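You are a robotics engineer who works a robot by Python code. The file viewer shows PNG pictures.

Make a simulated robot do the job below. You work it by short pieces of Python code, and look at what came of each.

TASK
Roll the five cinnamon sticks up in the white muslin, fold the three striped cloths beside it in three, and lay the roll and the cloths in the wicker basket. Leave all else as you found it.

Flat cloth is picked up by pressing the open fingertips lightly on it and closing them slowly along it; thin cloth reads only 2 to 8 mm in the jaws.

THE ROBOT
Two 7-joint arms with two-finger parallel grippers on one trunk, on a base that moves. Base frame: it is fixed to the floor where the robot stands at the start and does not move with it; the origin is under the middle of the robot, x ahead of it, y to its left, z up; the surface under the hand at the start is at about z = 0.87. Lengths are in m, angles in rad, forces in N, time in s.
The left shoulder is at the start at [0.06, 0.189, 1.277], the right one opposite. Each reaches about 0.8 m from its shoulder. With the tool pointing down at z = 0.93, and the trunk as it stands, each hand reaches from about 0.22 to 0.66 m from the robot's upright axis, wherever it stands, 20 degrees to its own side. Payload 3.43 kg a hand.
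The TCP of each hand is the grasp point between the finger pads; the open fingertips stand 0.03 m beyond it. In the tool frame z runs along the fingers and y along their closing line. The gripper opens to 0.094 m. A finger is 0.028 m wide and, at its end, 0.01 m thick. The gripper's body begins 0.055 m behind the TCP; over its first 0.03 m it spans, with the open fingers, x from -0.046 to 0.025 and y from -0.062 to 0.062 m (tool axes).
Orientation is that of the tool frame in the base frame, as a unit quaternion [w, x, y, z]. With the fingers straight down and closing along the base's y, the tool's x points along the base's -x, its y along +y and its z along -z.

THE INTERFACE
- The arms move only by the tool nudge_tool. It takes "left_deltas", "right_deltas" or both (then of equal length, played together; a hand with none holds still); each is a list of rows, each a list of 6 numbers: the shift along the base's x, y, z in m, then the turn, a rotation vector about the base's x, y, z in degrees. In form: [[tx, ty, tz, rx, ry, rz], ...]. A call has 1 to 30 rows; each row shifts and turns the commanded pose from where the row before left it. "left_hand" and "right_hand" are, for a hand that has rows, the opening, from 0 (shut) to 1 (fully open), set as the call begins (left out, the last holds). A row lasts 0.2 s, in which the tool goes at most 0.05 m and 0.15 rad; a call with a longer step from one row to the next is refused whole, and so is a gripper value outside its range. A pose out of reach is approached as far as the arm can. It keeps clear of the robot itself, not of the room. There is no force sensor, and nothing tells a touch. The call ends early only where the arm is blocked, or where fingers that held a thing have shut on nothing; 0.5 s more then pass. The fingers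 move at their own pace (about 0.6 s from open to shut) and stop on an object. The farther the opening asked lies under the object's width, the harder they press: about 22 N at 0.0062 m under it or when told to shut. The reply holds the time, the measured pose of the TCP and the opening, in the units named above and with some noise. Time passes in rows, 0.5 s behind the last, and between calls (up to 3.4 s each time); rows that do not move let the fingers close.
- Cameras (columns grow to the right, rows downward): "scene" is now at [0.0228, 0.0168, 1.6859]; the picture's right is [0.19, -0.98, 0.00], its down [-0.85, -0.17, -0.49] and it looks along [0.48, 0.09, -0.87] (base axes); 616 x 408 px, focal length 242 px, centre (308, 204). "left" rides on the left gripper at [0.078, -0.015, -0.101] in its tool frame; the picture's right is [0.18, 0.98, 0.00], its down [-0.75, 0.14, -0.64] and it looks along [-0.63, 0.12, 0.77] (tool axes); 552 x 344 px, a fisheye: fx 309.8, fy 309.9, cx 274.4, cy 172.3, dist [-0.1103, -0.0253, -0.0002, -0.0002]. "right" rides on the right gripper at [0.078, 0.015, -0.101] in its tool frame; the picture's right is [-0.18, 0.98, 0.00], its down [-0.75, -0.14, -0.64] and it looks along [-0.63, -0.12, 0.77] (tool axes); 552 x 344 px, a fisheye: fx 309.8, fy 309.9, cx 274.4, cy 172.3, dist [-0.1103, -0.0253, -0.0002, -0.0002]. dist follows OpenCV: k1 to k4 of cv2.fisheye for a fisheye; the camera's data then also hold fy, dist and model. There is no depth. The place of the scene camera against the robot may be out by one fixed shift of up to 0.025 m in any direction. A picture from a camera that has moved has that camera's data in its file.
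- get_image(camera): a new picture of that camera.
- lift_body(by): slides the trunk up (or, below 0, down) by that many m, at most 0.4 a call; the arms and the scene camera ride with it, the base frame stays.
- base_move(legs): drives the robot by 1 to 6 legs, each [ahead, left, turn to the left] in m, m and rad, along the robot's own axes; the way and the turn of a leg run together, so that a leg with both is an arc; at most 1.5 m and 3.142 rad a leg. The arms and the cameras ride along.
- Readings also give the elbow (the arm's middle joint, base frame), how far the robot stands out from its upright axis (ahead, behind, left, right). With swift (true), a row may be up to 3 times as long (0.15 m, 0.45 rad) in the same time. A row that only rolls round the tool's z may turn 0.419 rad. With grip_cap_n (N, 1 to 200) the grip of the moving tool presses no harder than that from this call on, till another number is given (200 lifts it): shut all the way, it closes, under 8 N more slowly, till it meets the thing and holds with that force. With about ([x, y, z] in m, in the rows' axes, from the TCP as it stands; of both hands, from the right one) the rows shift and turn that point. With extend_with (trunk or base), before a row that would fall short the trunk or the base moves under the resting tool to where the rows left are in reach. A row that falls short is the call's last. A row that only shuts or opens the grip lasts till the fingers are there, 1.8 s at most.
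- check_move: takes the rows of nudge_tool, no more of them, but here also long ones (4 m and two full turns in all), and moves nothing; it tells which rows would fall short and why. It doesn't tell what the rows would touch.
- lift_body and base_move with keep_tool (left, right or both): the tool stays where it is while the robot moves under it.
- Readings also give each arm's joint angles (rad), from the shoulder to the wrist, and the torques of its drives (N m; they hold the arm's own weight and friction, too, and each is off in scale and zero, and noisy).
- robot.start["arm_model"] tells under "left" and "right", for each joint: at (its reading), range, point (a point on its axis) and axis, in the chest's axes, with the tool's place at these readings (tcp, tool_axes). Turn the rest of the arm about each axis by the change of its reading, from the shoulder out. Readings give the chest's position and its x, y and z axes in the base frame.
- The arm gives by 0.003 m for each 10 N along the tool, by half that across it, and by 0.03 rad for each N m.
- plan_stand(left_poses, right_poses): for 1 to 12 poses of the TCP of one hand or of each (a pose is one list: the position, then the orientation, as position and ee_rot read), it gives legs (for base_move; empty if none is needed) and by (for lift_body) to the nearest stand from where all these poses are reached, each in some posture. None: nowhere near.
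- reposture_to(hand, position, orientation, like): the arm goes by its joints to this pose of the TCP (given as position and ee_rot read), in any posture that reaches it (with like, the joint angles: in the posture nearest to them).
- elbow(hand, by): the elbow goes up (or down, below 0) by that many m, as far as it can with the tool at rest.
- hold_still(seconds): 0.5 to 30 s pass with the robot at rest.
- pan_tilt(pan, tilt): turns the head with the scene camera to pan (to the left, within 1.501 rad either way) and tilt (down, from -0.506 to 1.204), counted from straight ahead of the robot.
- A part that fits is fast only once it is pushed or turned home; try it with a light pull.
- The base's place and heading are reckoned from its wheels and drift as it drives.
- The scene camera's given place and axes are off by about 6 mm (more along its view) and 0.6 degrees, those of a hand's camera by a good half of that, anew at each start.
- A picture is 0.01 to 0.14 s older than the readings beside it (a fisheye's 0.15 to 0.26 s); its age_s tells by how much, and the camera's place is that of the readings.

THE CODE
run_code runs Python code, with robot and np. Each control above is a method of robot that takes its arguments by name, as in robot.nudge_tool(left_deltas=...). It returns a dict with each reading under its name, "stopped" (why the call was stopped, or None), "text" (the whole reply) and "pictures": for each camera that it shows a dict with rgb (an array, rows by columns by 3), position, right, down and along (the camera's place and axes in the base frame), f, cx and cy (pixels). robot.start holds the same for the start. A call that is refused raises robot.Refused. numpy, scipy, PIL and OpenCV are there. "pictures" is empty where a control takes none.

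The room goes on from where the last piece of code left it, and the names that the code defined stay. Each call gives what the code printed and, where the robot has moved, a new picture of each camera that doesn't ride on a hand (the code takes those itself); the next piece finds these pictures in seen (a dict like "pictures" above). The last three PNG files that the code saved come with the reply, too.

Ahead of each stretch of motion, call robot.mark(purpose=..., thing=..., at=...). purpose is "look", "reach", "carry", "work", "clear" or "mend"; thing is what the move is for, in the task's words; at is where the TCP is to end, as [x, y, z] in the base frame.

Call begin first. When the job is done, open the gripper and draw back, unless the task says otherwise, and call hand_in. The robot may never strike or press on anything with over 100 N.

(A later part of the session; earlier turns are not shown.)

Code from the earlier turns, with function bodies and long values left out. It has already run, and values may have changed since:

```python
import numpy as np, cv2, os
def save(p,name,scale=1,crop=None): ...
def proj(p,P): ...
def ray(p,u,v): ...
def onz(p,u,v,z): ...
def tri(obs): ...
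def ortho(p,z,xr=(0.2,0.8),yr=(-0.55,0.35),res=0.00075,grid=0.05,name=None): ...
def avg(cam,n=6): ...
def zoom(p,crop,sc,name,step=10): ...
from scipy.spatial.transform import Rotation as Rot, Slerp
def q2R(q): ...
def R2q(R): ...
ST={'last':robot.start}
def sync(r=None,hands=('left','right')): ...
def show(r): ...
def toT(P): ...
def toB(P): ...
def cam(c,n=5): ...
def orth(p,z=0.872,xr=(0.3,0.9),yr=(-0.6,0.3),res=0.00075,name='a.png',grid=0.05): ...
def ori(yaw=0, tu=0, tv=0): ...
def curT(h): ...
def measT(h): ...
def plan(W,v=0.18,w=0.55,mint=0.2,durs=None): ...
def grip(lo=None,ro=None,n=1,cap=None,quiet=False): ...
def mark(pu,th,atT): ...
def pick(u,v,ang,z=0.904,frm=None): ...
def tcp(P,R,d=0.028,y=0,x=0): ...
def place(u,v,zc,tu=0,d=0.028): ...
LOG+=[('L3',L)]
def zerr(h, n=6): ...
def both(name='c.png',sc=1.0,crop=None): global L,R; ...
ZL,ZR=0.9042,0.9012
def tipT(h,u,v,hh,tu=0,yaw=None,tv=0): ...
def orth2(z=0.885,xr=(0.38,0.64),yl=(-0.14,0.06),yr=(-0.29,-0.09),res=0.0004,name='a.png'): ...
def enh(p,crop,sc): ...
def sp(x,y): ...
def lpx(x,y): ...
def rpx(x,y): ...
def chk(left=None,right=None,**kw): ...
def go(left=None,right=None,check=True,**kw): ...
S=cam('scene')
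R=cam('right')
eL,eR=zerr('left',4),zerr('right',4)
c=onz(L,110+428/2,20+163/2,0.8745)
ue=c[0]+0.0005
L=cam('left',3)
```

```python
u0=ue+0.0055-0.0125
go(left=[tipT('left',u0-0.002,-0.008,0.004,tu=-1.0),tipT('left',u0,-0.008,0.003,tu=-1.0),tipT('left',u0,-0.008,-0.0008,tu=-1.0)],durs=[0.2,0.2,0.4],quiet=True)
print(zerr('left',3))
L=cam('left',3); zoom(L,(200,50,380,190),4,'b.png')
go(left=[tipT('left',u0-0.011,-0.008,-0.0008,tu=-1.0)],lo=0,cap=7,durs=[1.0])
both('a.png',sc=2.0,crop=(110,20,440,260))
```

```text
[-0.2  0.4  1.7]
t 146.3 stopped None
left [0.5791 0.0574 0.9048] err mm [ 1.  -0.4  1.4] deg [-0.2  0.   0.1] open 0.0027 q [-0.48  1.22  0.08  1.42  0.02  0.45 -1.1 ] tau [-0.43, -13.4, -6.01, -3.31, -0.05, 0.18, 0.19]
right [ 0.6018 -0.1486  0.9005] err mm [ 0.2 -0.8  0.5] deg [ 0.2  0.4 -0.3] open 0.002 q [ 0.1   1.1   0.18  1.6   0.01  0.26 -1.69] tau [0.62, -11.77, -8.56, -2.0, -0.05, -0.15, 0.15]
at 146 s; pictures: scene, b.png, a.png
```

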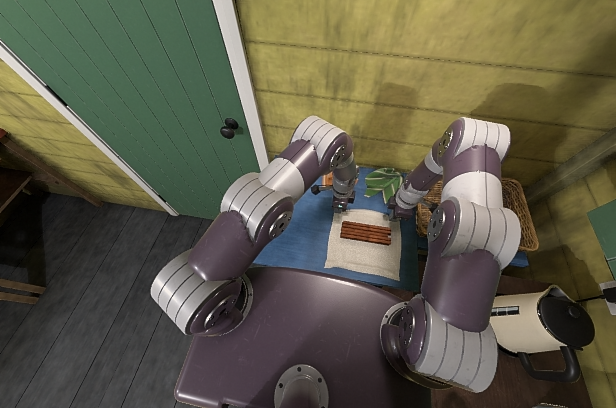

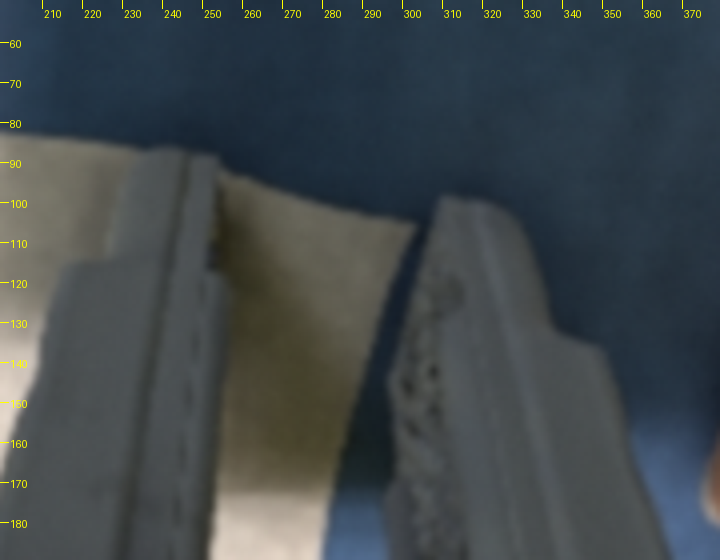

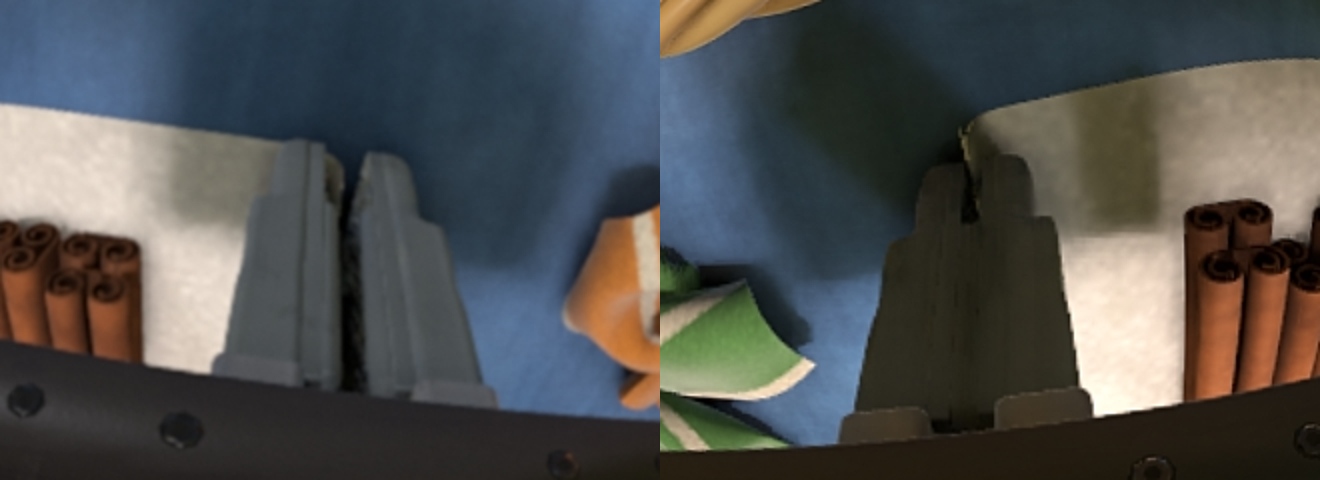

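```python
path=[(0.576,0.020,3),(0.558,0.040,8),(0.535,0.047,14),(0.520,0.043,18),(0.513,0.036,20)]
lp=[tipT('left',u,-0.008,h,t) for u,h,t in path]; rp=[tipT('right',u-0.002,-0.215,h+0.001,t) for u,h,t in path]
mark('work','white muslin, roll over the cinnamon sticks',lp[-1][0])
go(left=lp,right=rp,lo=0,ro=0,cap=15,v=0.045,w=0.3)
both('c.png',sc=2.0,crop=(110,20,440,260))
S=cam('scene'); zoom(S,(320,205,410,285),10,'b.png')
```

```text
CHECK (12 rows): right hand would fall short: row 12 (row 12: joint 3, 7 at its end (1 is at the shoulder); short by 0.011 m and 0.035 rad; another posture of the arm reaches the last pose; with extend_with the robot looks for a place from which the rows are in reach)
Traceback (most recent call last):
  File "code48", line 5, in <module>
    go(left=lp,right=rp,lo=0,ro=0,cap=15,v=0.045,w=0.3)
    ~~^^^^^^^^^^^^^^^^^^^^^^^^^^^^^^^^^^^^^^^^^^^^^^^^^
  File "code37", line 25, in go
    if not chk(left,right,**kw): raise RuntimeError('not in reach, nothing moved')
                                 ^^^^^^^^^^^^^^^^^^^^^^^^^^^^^^^^^^^^^^^^^^^^^^^^^
RuntimeError: not in reach, nothing moved
at 146 s; pictures: scene
```

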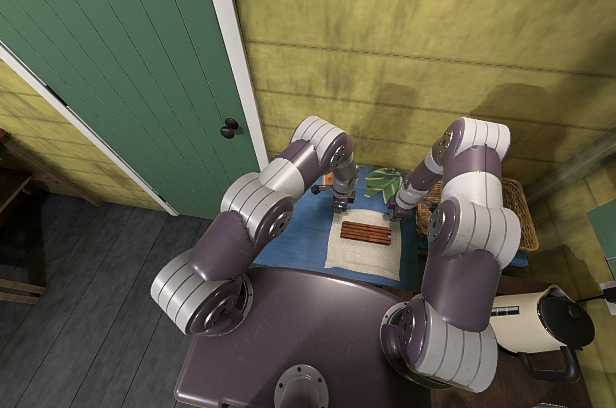

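```python
SH={'left':toT(np.array([0.1202,0.034,0])+Rot.from_euler('z',0.105).apply([0.058,0.188,0])),'right':toT(np.array([0.1202,0.034,0])+Rot.from_euler('z',0.105).apply([0.058,-0.190,0]))}
print(SH)
def tipP(h,u,v,hh,t=0,yaw=None):
    # lean t (deg, fingers away from the shoulder) in the arm's own vertical plane
    a=np.arctan2(v-SH[h][1],u-SH[h][0]); ax=np.array([np.sin(a),-np.cos(a),0])
    Rr=Rot.from_rotvec(ax*np.radians(t))*ori((-90 if h=='left' else 90) if yaw is None else yaw)
    z0=(ZL if h=='left' else ZR)-0.03
    return (tcp([u,v,z0+hh],Rr,0.03),Rr)
lp=[tipT('left',u,-0.008,h,t*0.75) for u,h,t in path]; rp=[tipP('right',u-0.002,-0.215,h+0.001,t*0.75) for u,h,t in path]
go(left=lp,right=rp,lo=0,ro=0,cap=15,v=0.045,w=0.3)
both('c.png',sc=2.0,crop=(110,20,440,260))
S=cam('scene'); zoom(S,(320,205,410,285),10,'b.png')
```

```text
{'left': array([0.18286208, 0.20767783, 0.        ]), 'right': array([ 0.17966938, -0.17030869,  0.        ])}
t 149.1 stopped None
left [0.5027 0.0487 0.9398] err mm [-0.2 -0.5  0.6] deg [-0.2  0.2  0.1] open 0.002 q [-0.66  0.52  0.99  1.36 -1.18  0.17  0.26] tau [0.46, -10.82, -7.58, -3.69, -0.02, 0.11, 0.12]
right [ 0.5241 -0.1565  0.937 ] err mm [-0.2 -0.9 -0.2] deg [ 0.   0.3 -0.2] open 0.002 q [ 0.12  0.82  0.38  2.07  0.01 -0.39 -1.7 ] tau [0.07, -9.64, -7.76, -0.71, 0.02, -0.28, 0.07]
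at 149 s; pictures: scene, c.png, b.png
```

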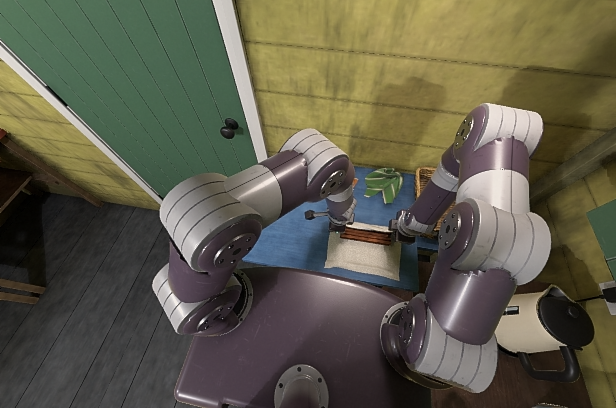

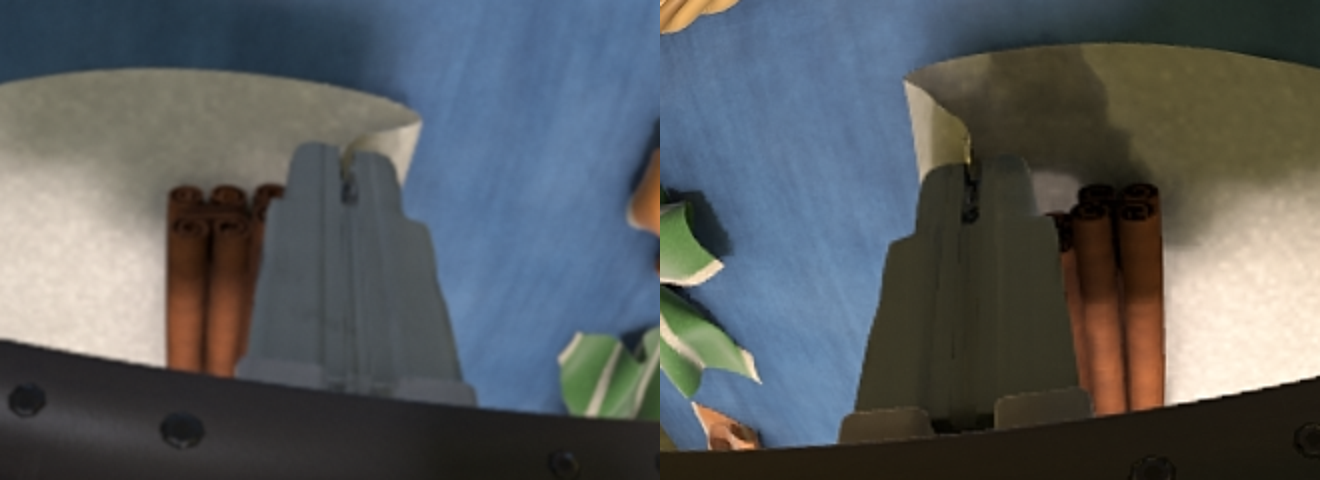

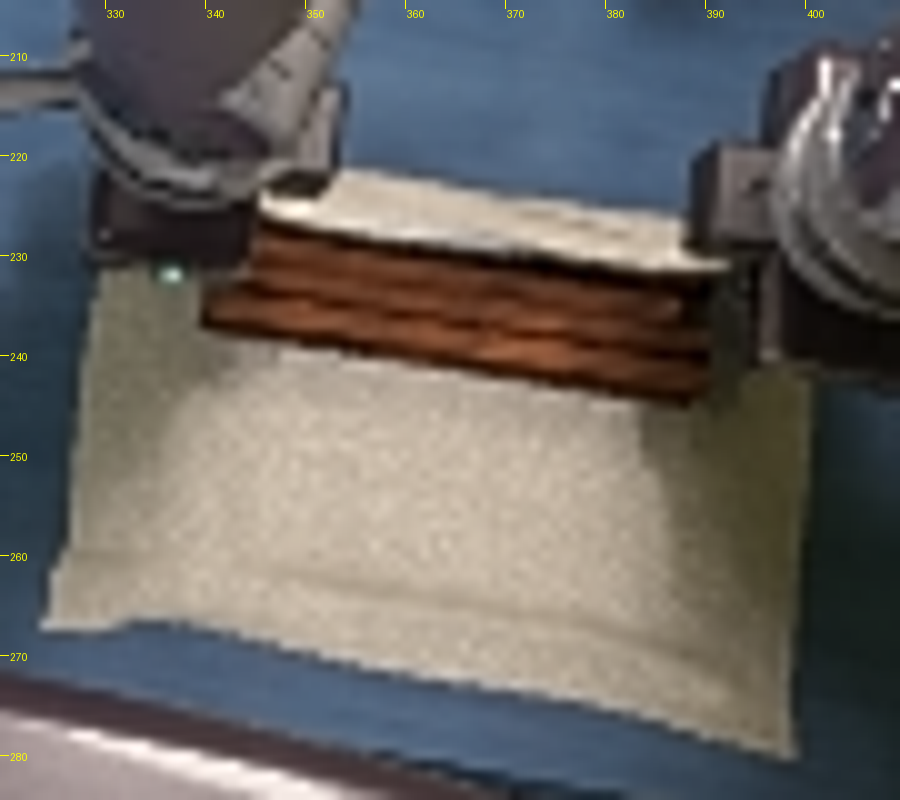

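```python
orth2(z=0.886,xr=(0.42,0.60),yl=(-0.12,0.06),yr=(-0.28,-0.10),res=0.0003)
print(onz(L,110+420/2,20+120/2,0.886),onz(R,110+(905-660)/2,20+80/2,0.883))
```

```text
[0.54262587 0.00827058 0.886     ] [ 0.53762049 -0.24391343  0.883     ]
at 149 s; pictures: a.png
```

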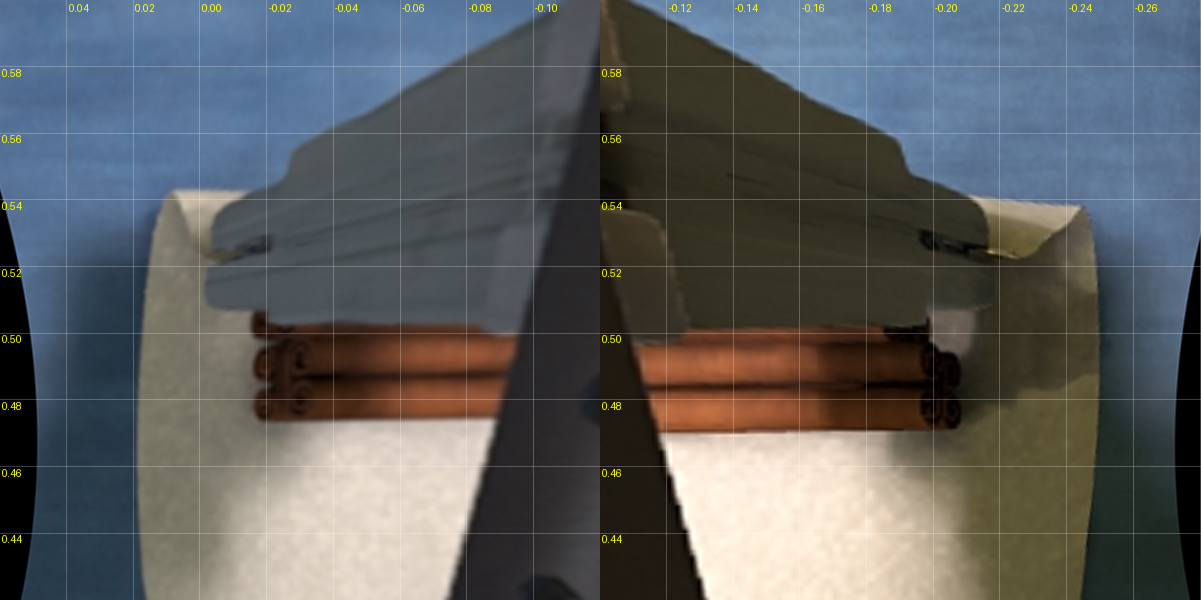

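```python
go(left=[tipT('left',0.503,-0.008,0.034,15)],right=[tipP('right',0.501,-0.215,0.035,15)],v=0.02,quiet=True)
both('b.png',sc=2.0,crop=(110,20,440,260))
mark('clear','white muslin',tipT('left',0.46,-0.008,0.035)[0])
grip(lo=0.022,ro=0.022,n=1,quiet=True)
mark('reach','white muslin, near edge',tipT('left',0.368,-0.004,0.0)[0])
go(left=[tipT('left',0.465,-0.008,0.036,10),tipT('left',0.40,-0.006,0.04,0),tipT('left',0.368,-0.004,0.025,0)],right=[tipP('right',0.463,-0.215,0.037,10),tipP('right',0.40,-0.215,0.04,0),tipT('right',0.366,-0.215,0.025,0)],v=[0.05,0.1,0.1],w=0.3)
both('c.png',sc=1.2)
orth2(z=0.874,xr=(0.32,0.57),yl=(-0.14,0.06),yr=(-0.28,-0.08),res=0.0003)
```

```text
t 153.2 stopped None
left [0.3665 0.0378 0.9295] err mm [0.4 0.1 0.3] deg [-0.   0.2  0.1] open 0.022 q [-0.83  0.56  0.82  1.76 -0.87 -0.    0.15] tau [-0.23, -9.86, -5.93, -2.28, -0.09, 0.01, 0.2]
right [ 0.389  -0.1736  0.926 ] err mm [ 1.  -1.4 -0.2] deg [ 0.1  0.2 -0.2] open 0.022 q [ 0.22  0.8   0.53  2.25 -0.   -0.43 -1.8 ] tau [0.23, -8.68, -5.16, 1.51, 0.11, -0.03, 0.15]
at 153 s; pictures: scene, b.png, c.png, a.png
```

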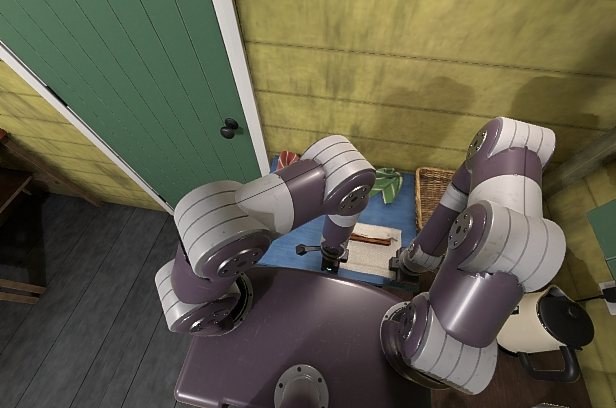

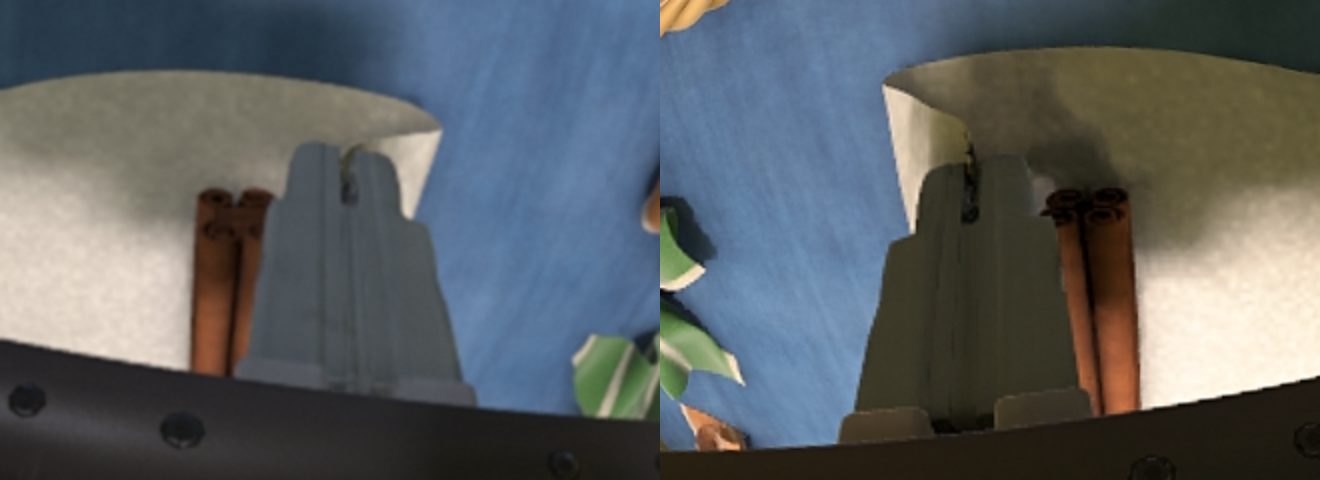

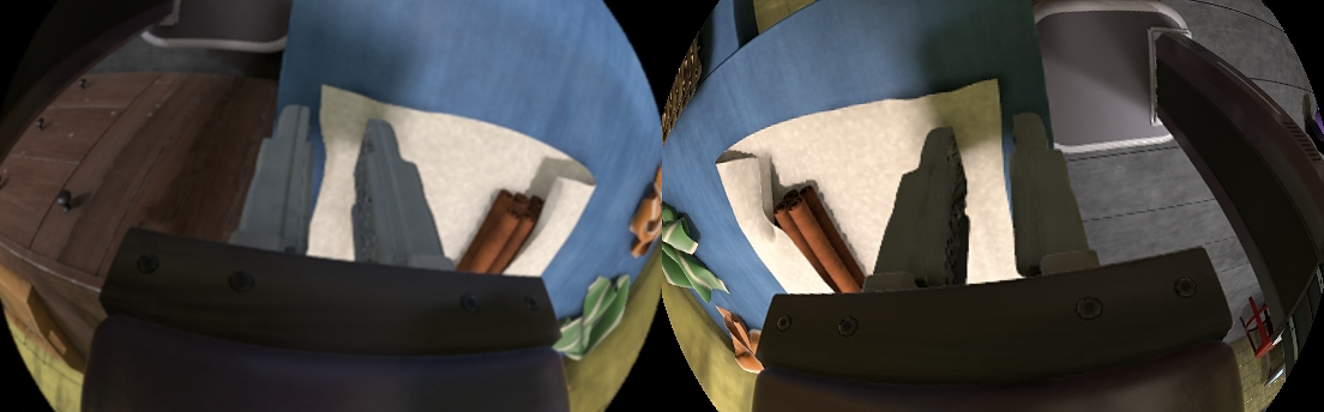

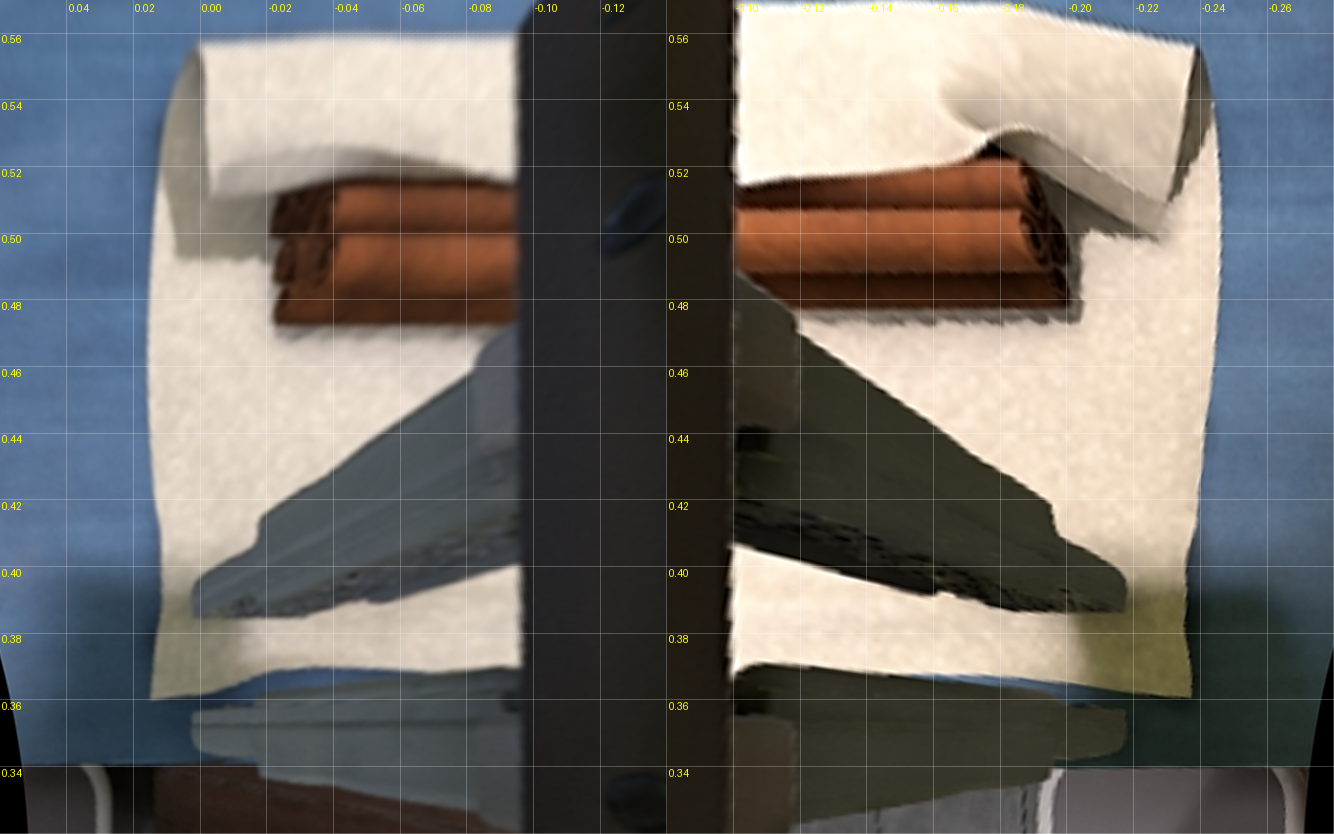

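```python
go(left=[tipT('left',0.371,-0.002,0.008,0.7),tipT('left',0.371,-0.002,-0.0012,0.7)],right=[tipP('right',0.371,-0.218,0.008,0.7),tipP('right',0.371,-0.218,-0.0015,0.7)],lo=0.028,ro=0.028,cap=20,v=[0.06,0.025],quiet=True)
eL,eR=zerr('left',4),zerr('right',4); print(eL,eR,ST['last']['left_opening'],ST['last']['right_opening'])
both('a.png',sc=3.2,crop=(180,50,380,200))
```

```text
[-0.7  0.6  0.7] [ 1.3 -0.2  2.2] 0.0279 0.0277
at 158 s; pictures: scene, a.png
```

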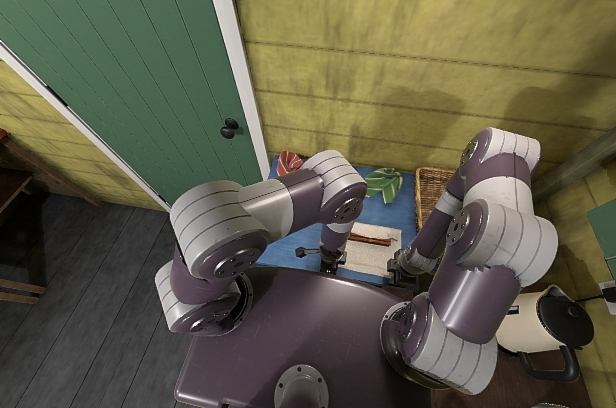

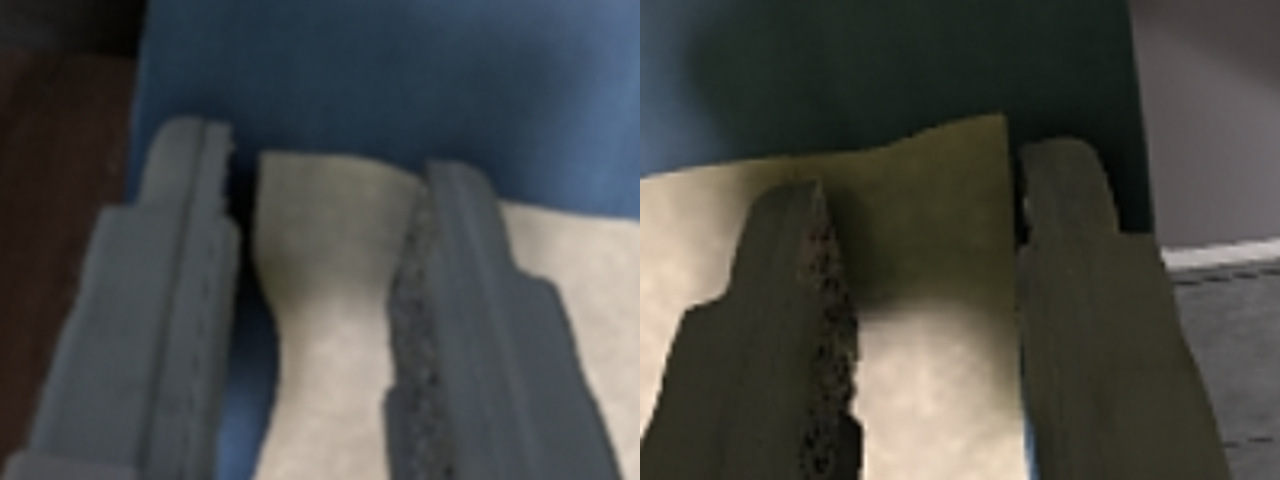

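```python
go(left=[tipT('left',0.371,-0.003,-0.0026,0.7)],durs=[0.2],quiet=True); print(zerr('left',3))
mark('work','white muslin, roll over the cinnamon sticks',tipT('left',0.383,-0.003,-0.002)[0])
go(left=[tipT('left',0.383,-0.003,-0.0026,0.7)],right=[tipP('right',0.383,-0.218,-0.0015,0.7)],lo=0,ro=0,cap=7,durs=[1.4])
both('a.png',sc=2.0,crop=(110,20,440,260))
```

```text
[-1.3  0.7  2.2]
t 161.4 stopped None
left [0.38   0.0403 0.904 ] err mm [-0.5 -0.   2.4] deg [-0.1  0.1  0.1] open 0.0016 q [-0.8   0.6   0.93  1.6  -0.87  0.01  0.12] tau [0.45, -9.05, -4.4, -2.45, -0.07, 0.31, 0.18]
right [ 0.4039 -0.1742  0.9013] err mm [-1.  -1.   1.6] deg [0.3 0.1 0.1] open 0.0016 q [ 0.22  0.88  0.53  2.14 -0.01 -0.43 -1.8 ] tau [1.02, -7.96, -5.59, 0.25, 0.12, -0.06, 0.16]
at 162 s; pictures: scene, a.png
```

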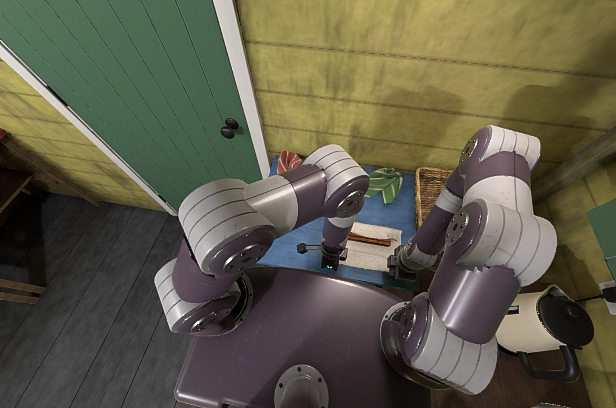

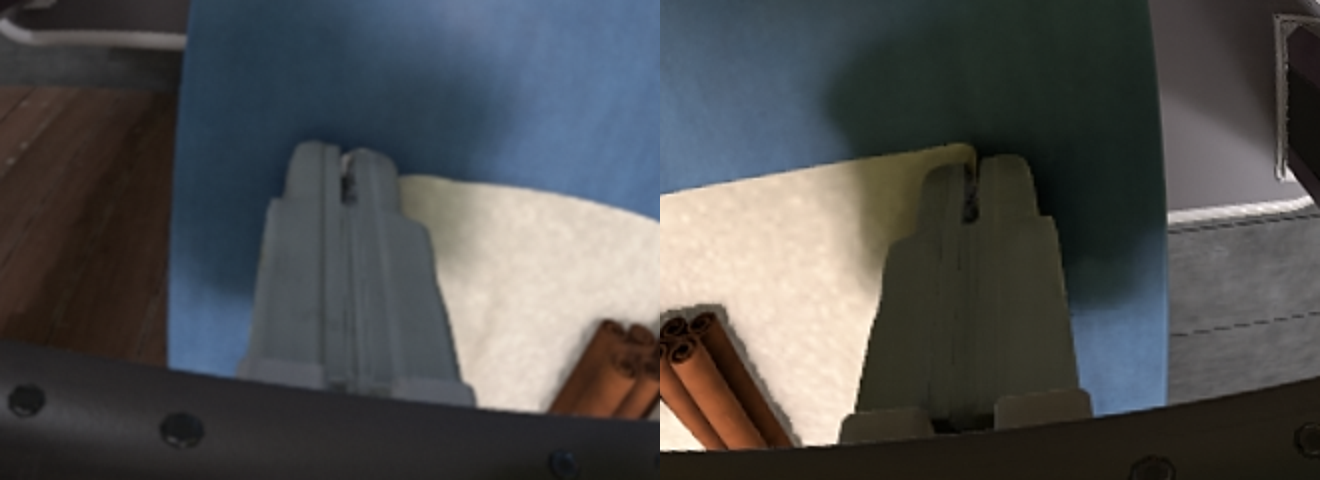

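```python
path=[(0.388,0.025,0),(0.408,0.058,0),(0.44,0.082,-2),(0.475,0.089,-5),(0.508,0.081,-8),(0.532,0.06,-11),(0.542,0.038,-13)]
lp=[tipT('left',u,-0.003,h,t) for u,h,t in path]; rp=[tipP('right',u+0.001,-0.218,h,t) for u,h,t in path]
mark('work','white muslin, roll over the cinnamon sticks',lp[-1][0])
go(left=lp,right=rp,lo=0,ro=0,cap=15,v=[0.06,0.08,0.08,0.07,0.06,0.05,0.04],w=0.3)
both('c.png',sc=2.0,crop=(110,20,440,260))
S=cam('scene'); zoom(S,(320,205,410,285),10,'b.png')
orth2(z=0.886,xr=(0.42,0.60),yl=(-0.12,0.06),yr=(-0.28,-0.10),res=0.0003)
```

```text
t 166.7 stopped None
left [0.545  0.0592 0.9419] err mm [-0.6  0.1  0.5] deg [-0.2  0.   0.4] open 0.0016 q [-0.46  0.89  0.63  1.04  0.15  0.78 -1.22] tau [-0.16, -14.73, -7.96, -4.89, -0.02, 0.29, 0.16]
right [ 0.5703 -0.1558  0.9385] err mm [-0.6 -0.6  0.1] deg [ 0.   0.  -0.1] open 0.0018 q [ 0.12  1.05  0.12  1.64  0.    0.55 -1.7 ] tau [0.44, -12.96, -9.17, -2.28, -0.04, 0.21, 0.13]
at 167 s; pictures: scene, c.png, b.png, a.png
```

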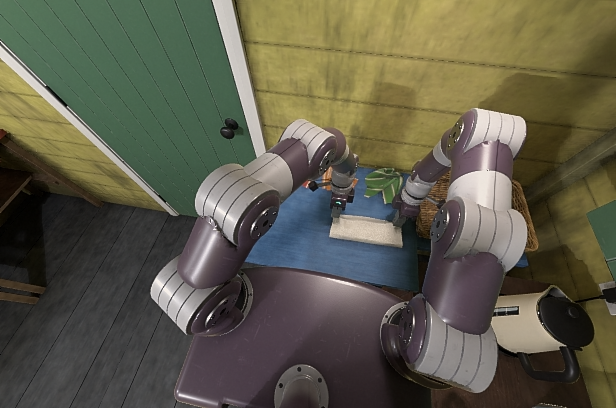

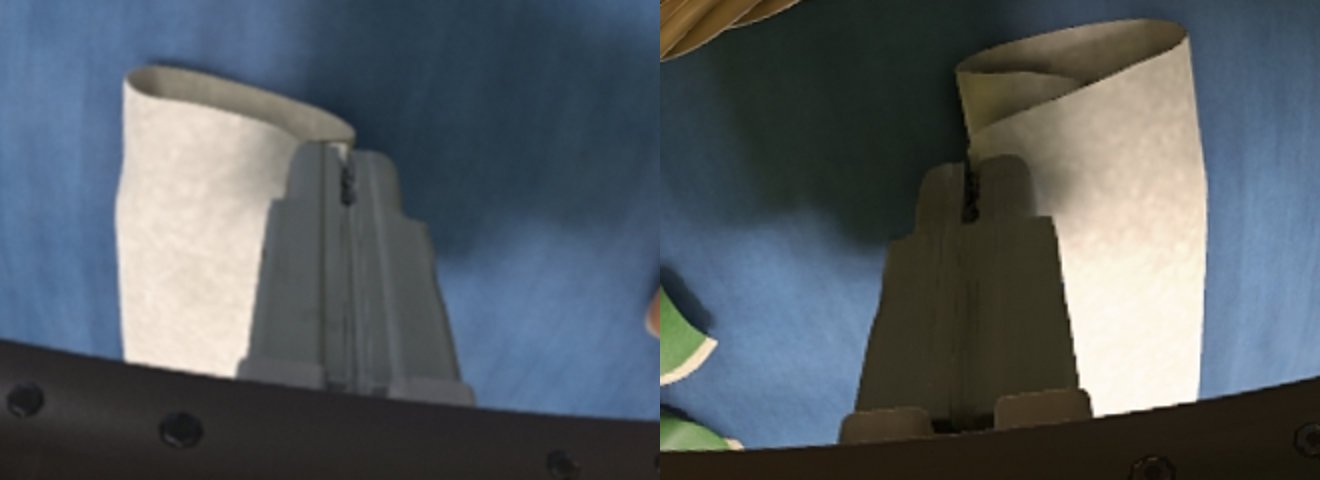

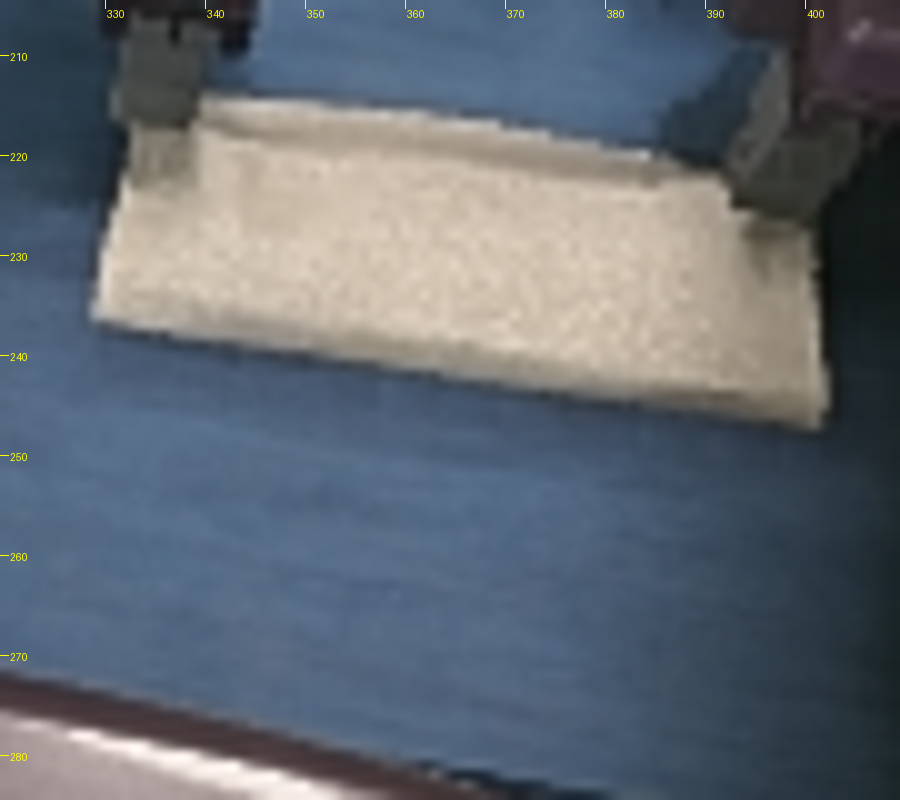

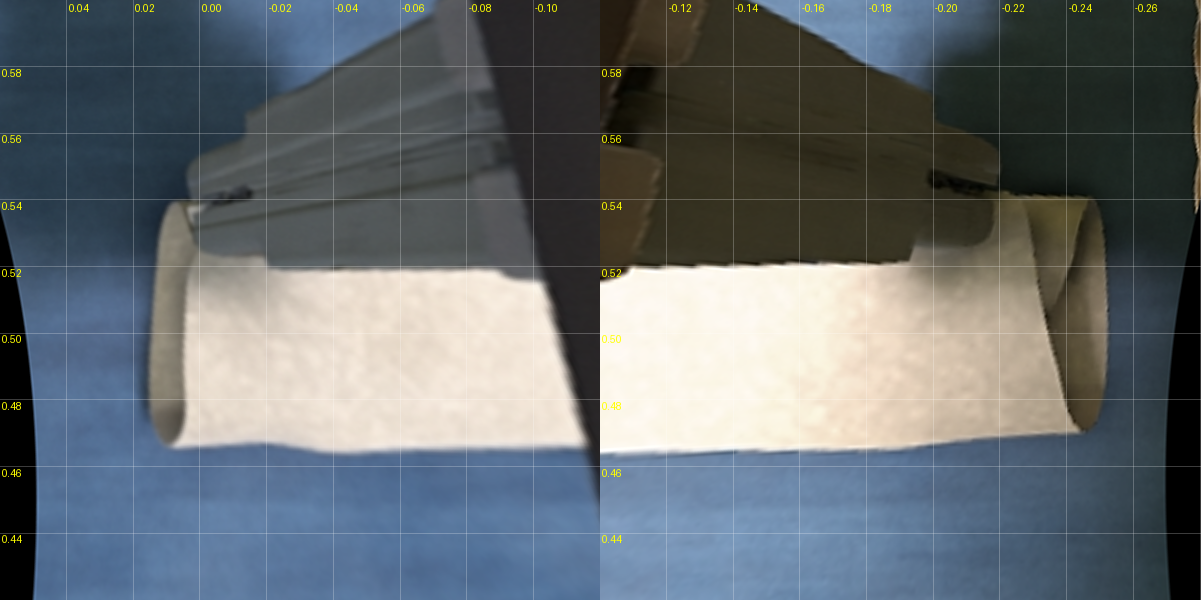

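```python
path=[(0.550,0.031,-13),(0.555,0.022,-12)]
go(left=[tipT('left',u,-0.003,h,t) for u,h,t in path],right=[tipP('right',u+0.001,-0.218,h,t) for u,h,t in path],v=0.025,quiet=True)
both('b.png',sc=2.0,crop=(110,20,440,260))
mark('clear','roll',tipT('left',0.58,0.01,0.06)[0])
go(left=[tipT('left',0.562,-0.003,0.022,-11)],right=[tipP('right',0.563,-0.218,0.022,-11)],lo=0.016,ro=0.016,durs=[0.6],quiet=True)
go(left=[tipT('left',0.585,-0.003,0.028,-6),tipT('left',0.58,0.03,0.07,0)],right=[tipP('right',0.586,-0.218,0.028,-6),tipP('right',0.56,-0.20,0.07,0)],v=[0.05,0.1])
both('c.png',sc=1.2)
S=cam('scene'); zoom(S,(320,195,410,265),10,'a.png')
```

```text
t 170.5 stopped None
left [0.5728 0.0961 0.975 ] err mm [-0.1  0.6  0.8] deg [-0.4 -0.1  0.3] open 0.0157 q [-0.4   0.68  0.72  1.19  0.01  0.55 -1.16] tau [0.01, -13.2, -8.65, -5.04, -0.14, 0.14, 0.17]
right [ 0.5789 -0.1355  0.9715] err mm [-0.1 -0.2  0.3] deg [ 0.1  0.2 -0.2] open 0.0158 q [ 0.07  0.86  0.19  1.82  0.    0.28 -1.65] tau [0.27, -11.77, -8.93, -2.2, 0.1, 0.11, 0.13]
at 170 s; pictures: scene, b.png, c.png, a.png
```

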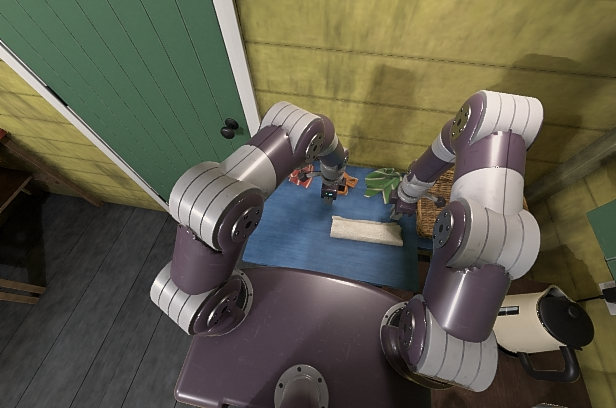

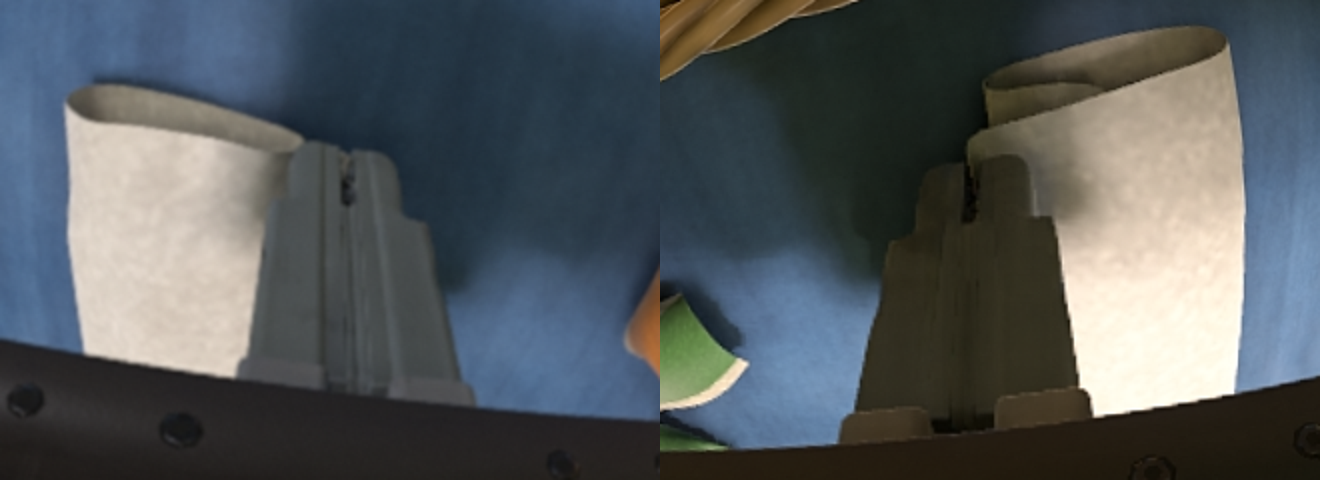

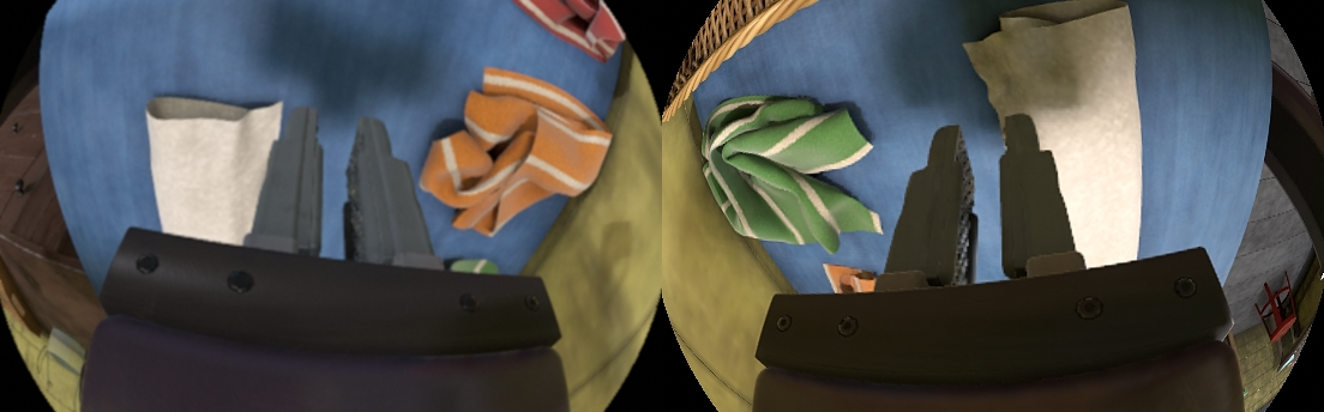

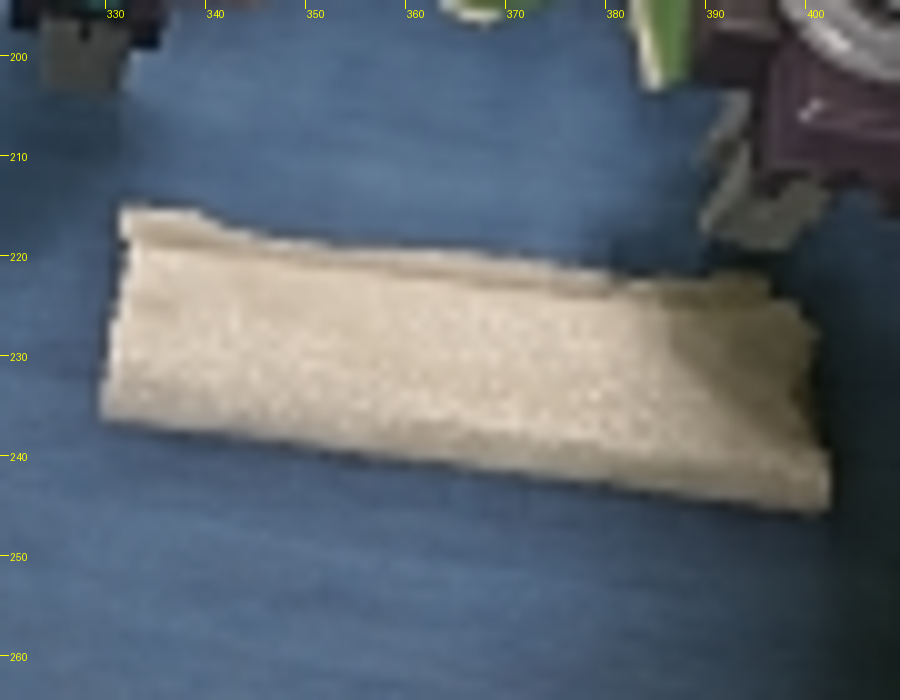

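```python
LOG+=[('Lo1',L),('Rg1',R)]
mark('reach','roll',tipT('right',0.507,-0.117,0.003)[0])
go(left=[tipT('left',0.62,0.10,0.10),tipT('left',0.66,0.14,0.11)],right=[tipT('right',0.53,-0.15,0.075),tipT('right',0.512,-0.117,0.06)],ro=0.094,lo=0.04,v=0.15,cap=20)
both('c.png',sc=1.2); LOG+=[('Lo2',L)]
S=cam('scene')
orth(R,z=0.885,xr=(0.43,0.62),yr=(-0.24,0.0),res=0.0003,name='a.png',grid=0.02)
save(L,'b.png',2)
```

```text
t 172.0 stopped None
left [0.6398 0.2139 1.0154] err mm [-0.1  0.1  1.2] deg [-0.3  0.2  0.2] open 0.0398 q [-0.13  0.76  0.57  1.05  0.01  0.75 -1.44] tau [-0.09, -14.8, -9.08, -5.3, -0.15, -0.02, 0.18]
right [ 0.5216 -0.0586  0.9613] err mm [-0.4 -0.3  0.1] deg [ 0.1  0.2 -0.2] open 0.094 q [-0.17  0.8   0.27  1.95  0.01  0.12 -1.42] tau [0.65, -10.33, -8.85, -1.88, 0.02, 0.07, 0.14]
at 172 s; pictures: scene, c.png, a.png, b.png
```

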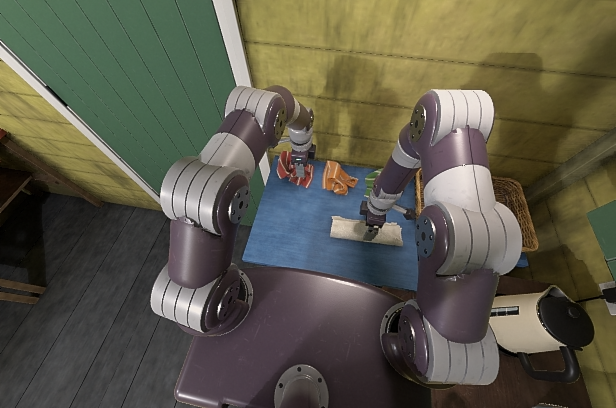

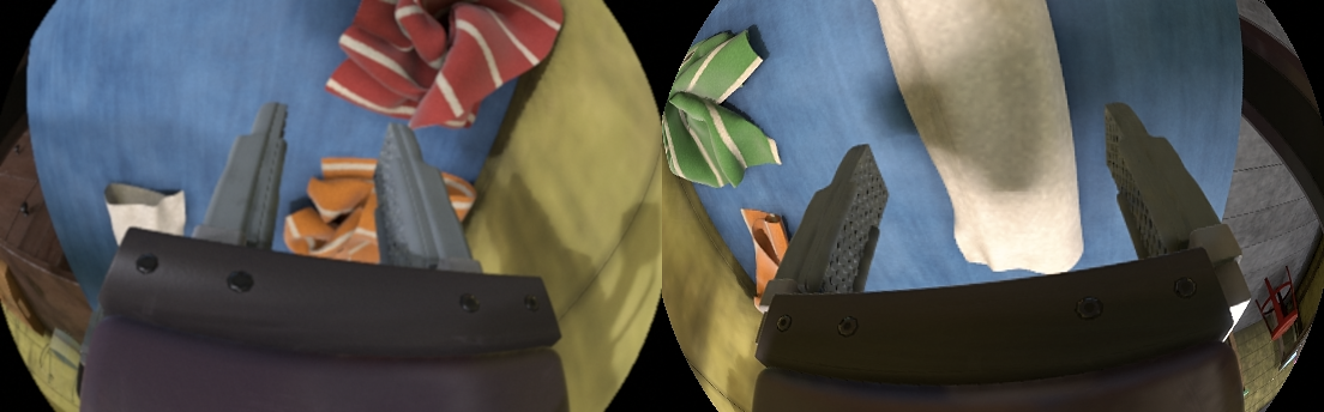

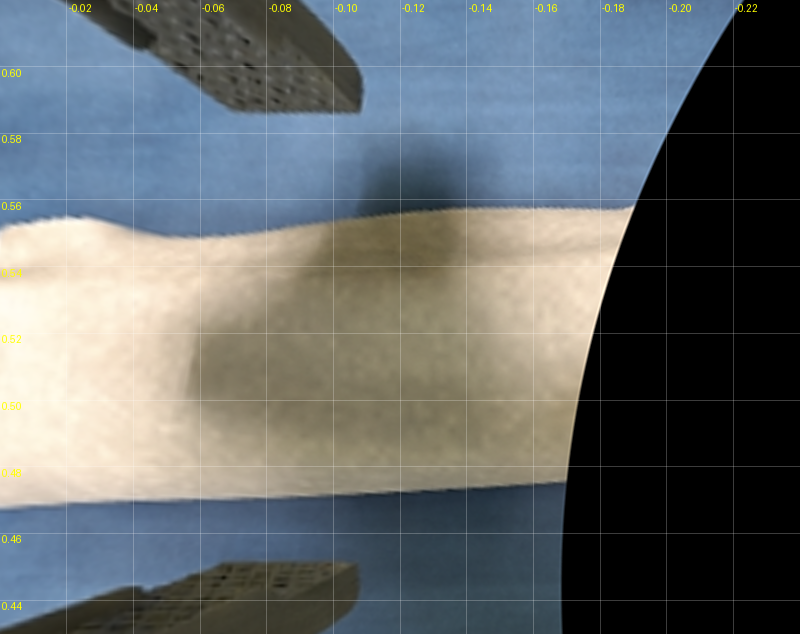

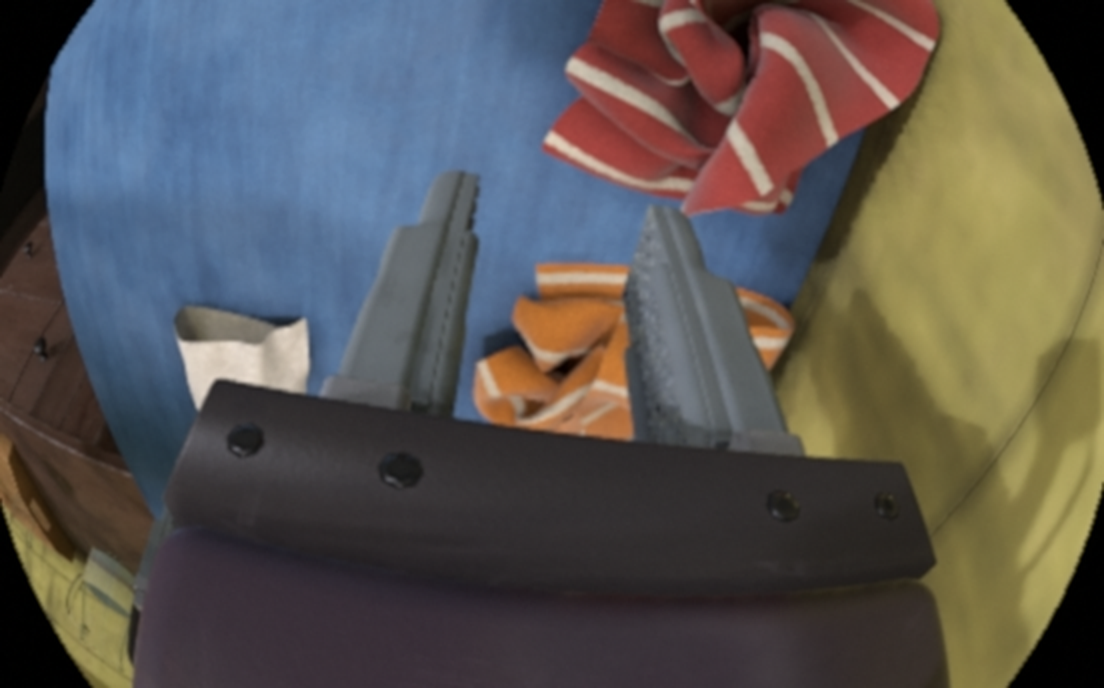

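```python
go(right=[tipT('right',0.508,-0.118,0.04,yaw=92),tipT('right',0.508,-0.118,0.004,yaw=92)],ro=0.080,v=[0.06,0.04],quiet=True)
print(zerr('right',3))
R=cam('right',3); save(R,'a.png',1.5)
r=grip(ro=0.04,cap=6,n=1)
R=cam('right',3); save(R,'b.png',1.5)
```

```text
[0.9 1.3 0.6]
t 177.0 stopped None
left [0.6398 0.2142 1.0151] err mm [-0.1  0.4  0.9] deg [-0.3  0.2  0.2] open 0.0398 q [-0.13  0.76  0.57  1.05  0.    0.75 -1.44] tau [0.14, -14.0, -9.37, -5.91, -0.05, 0.11, 0.16]
right [ 0.5179 -0.0603  0.9055] err mm [-0.2 -0.6  0.3] deg [ 0.1  0.2 -0.4] open 0.0441 q [-0.16  0.94  0.35  1.82  0.09  0.03 -1.53] tau [0.31, -10.28, -7.87, -0.75, 0.0, -0.09, 0.12]
at 178 s; pictures: scene, a.png, b.png
```

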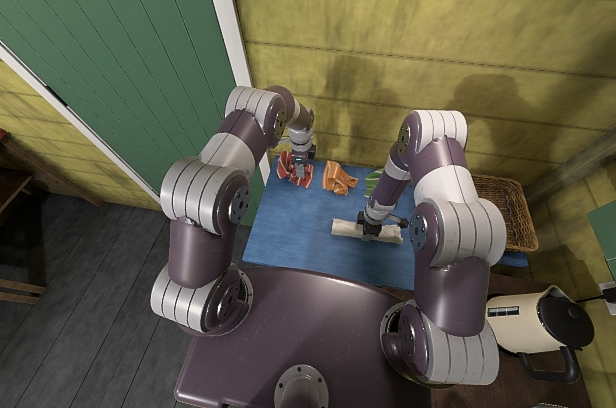

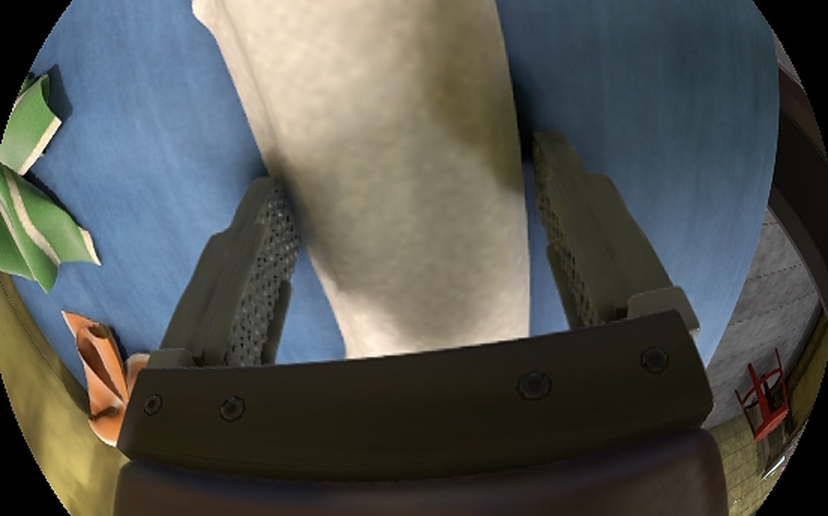

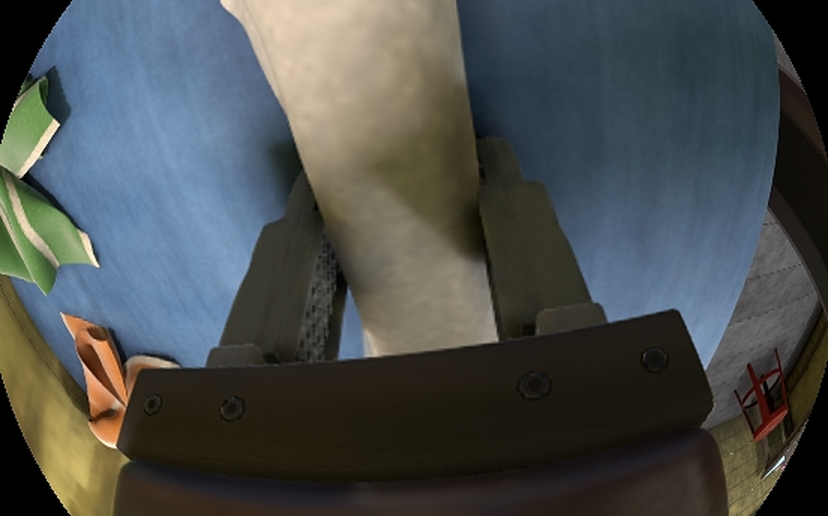

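```python
S=cam('scene'); zoom(S,(320,195,410,265),10,'a.png'); L=cam('left',6); zoom(L,(60,120,200,240),7,'b.png'); R=cam('right',4); save(R,'c.png',2)
```

```text
at 178 s; pictures: a.png, b.png, c.png
```

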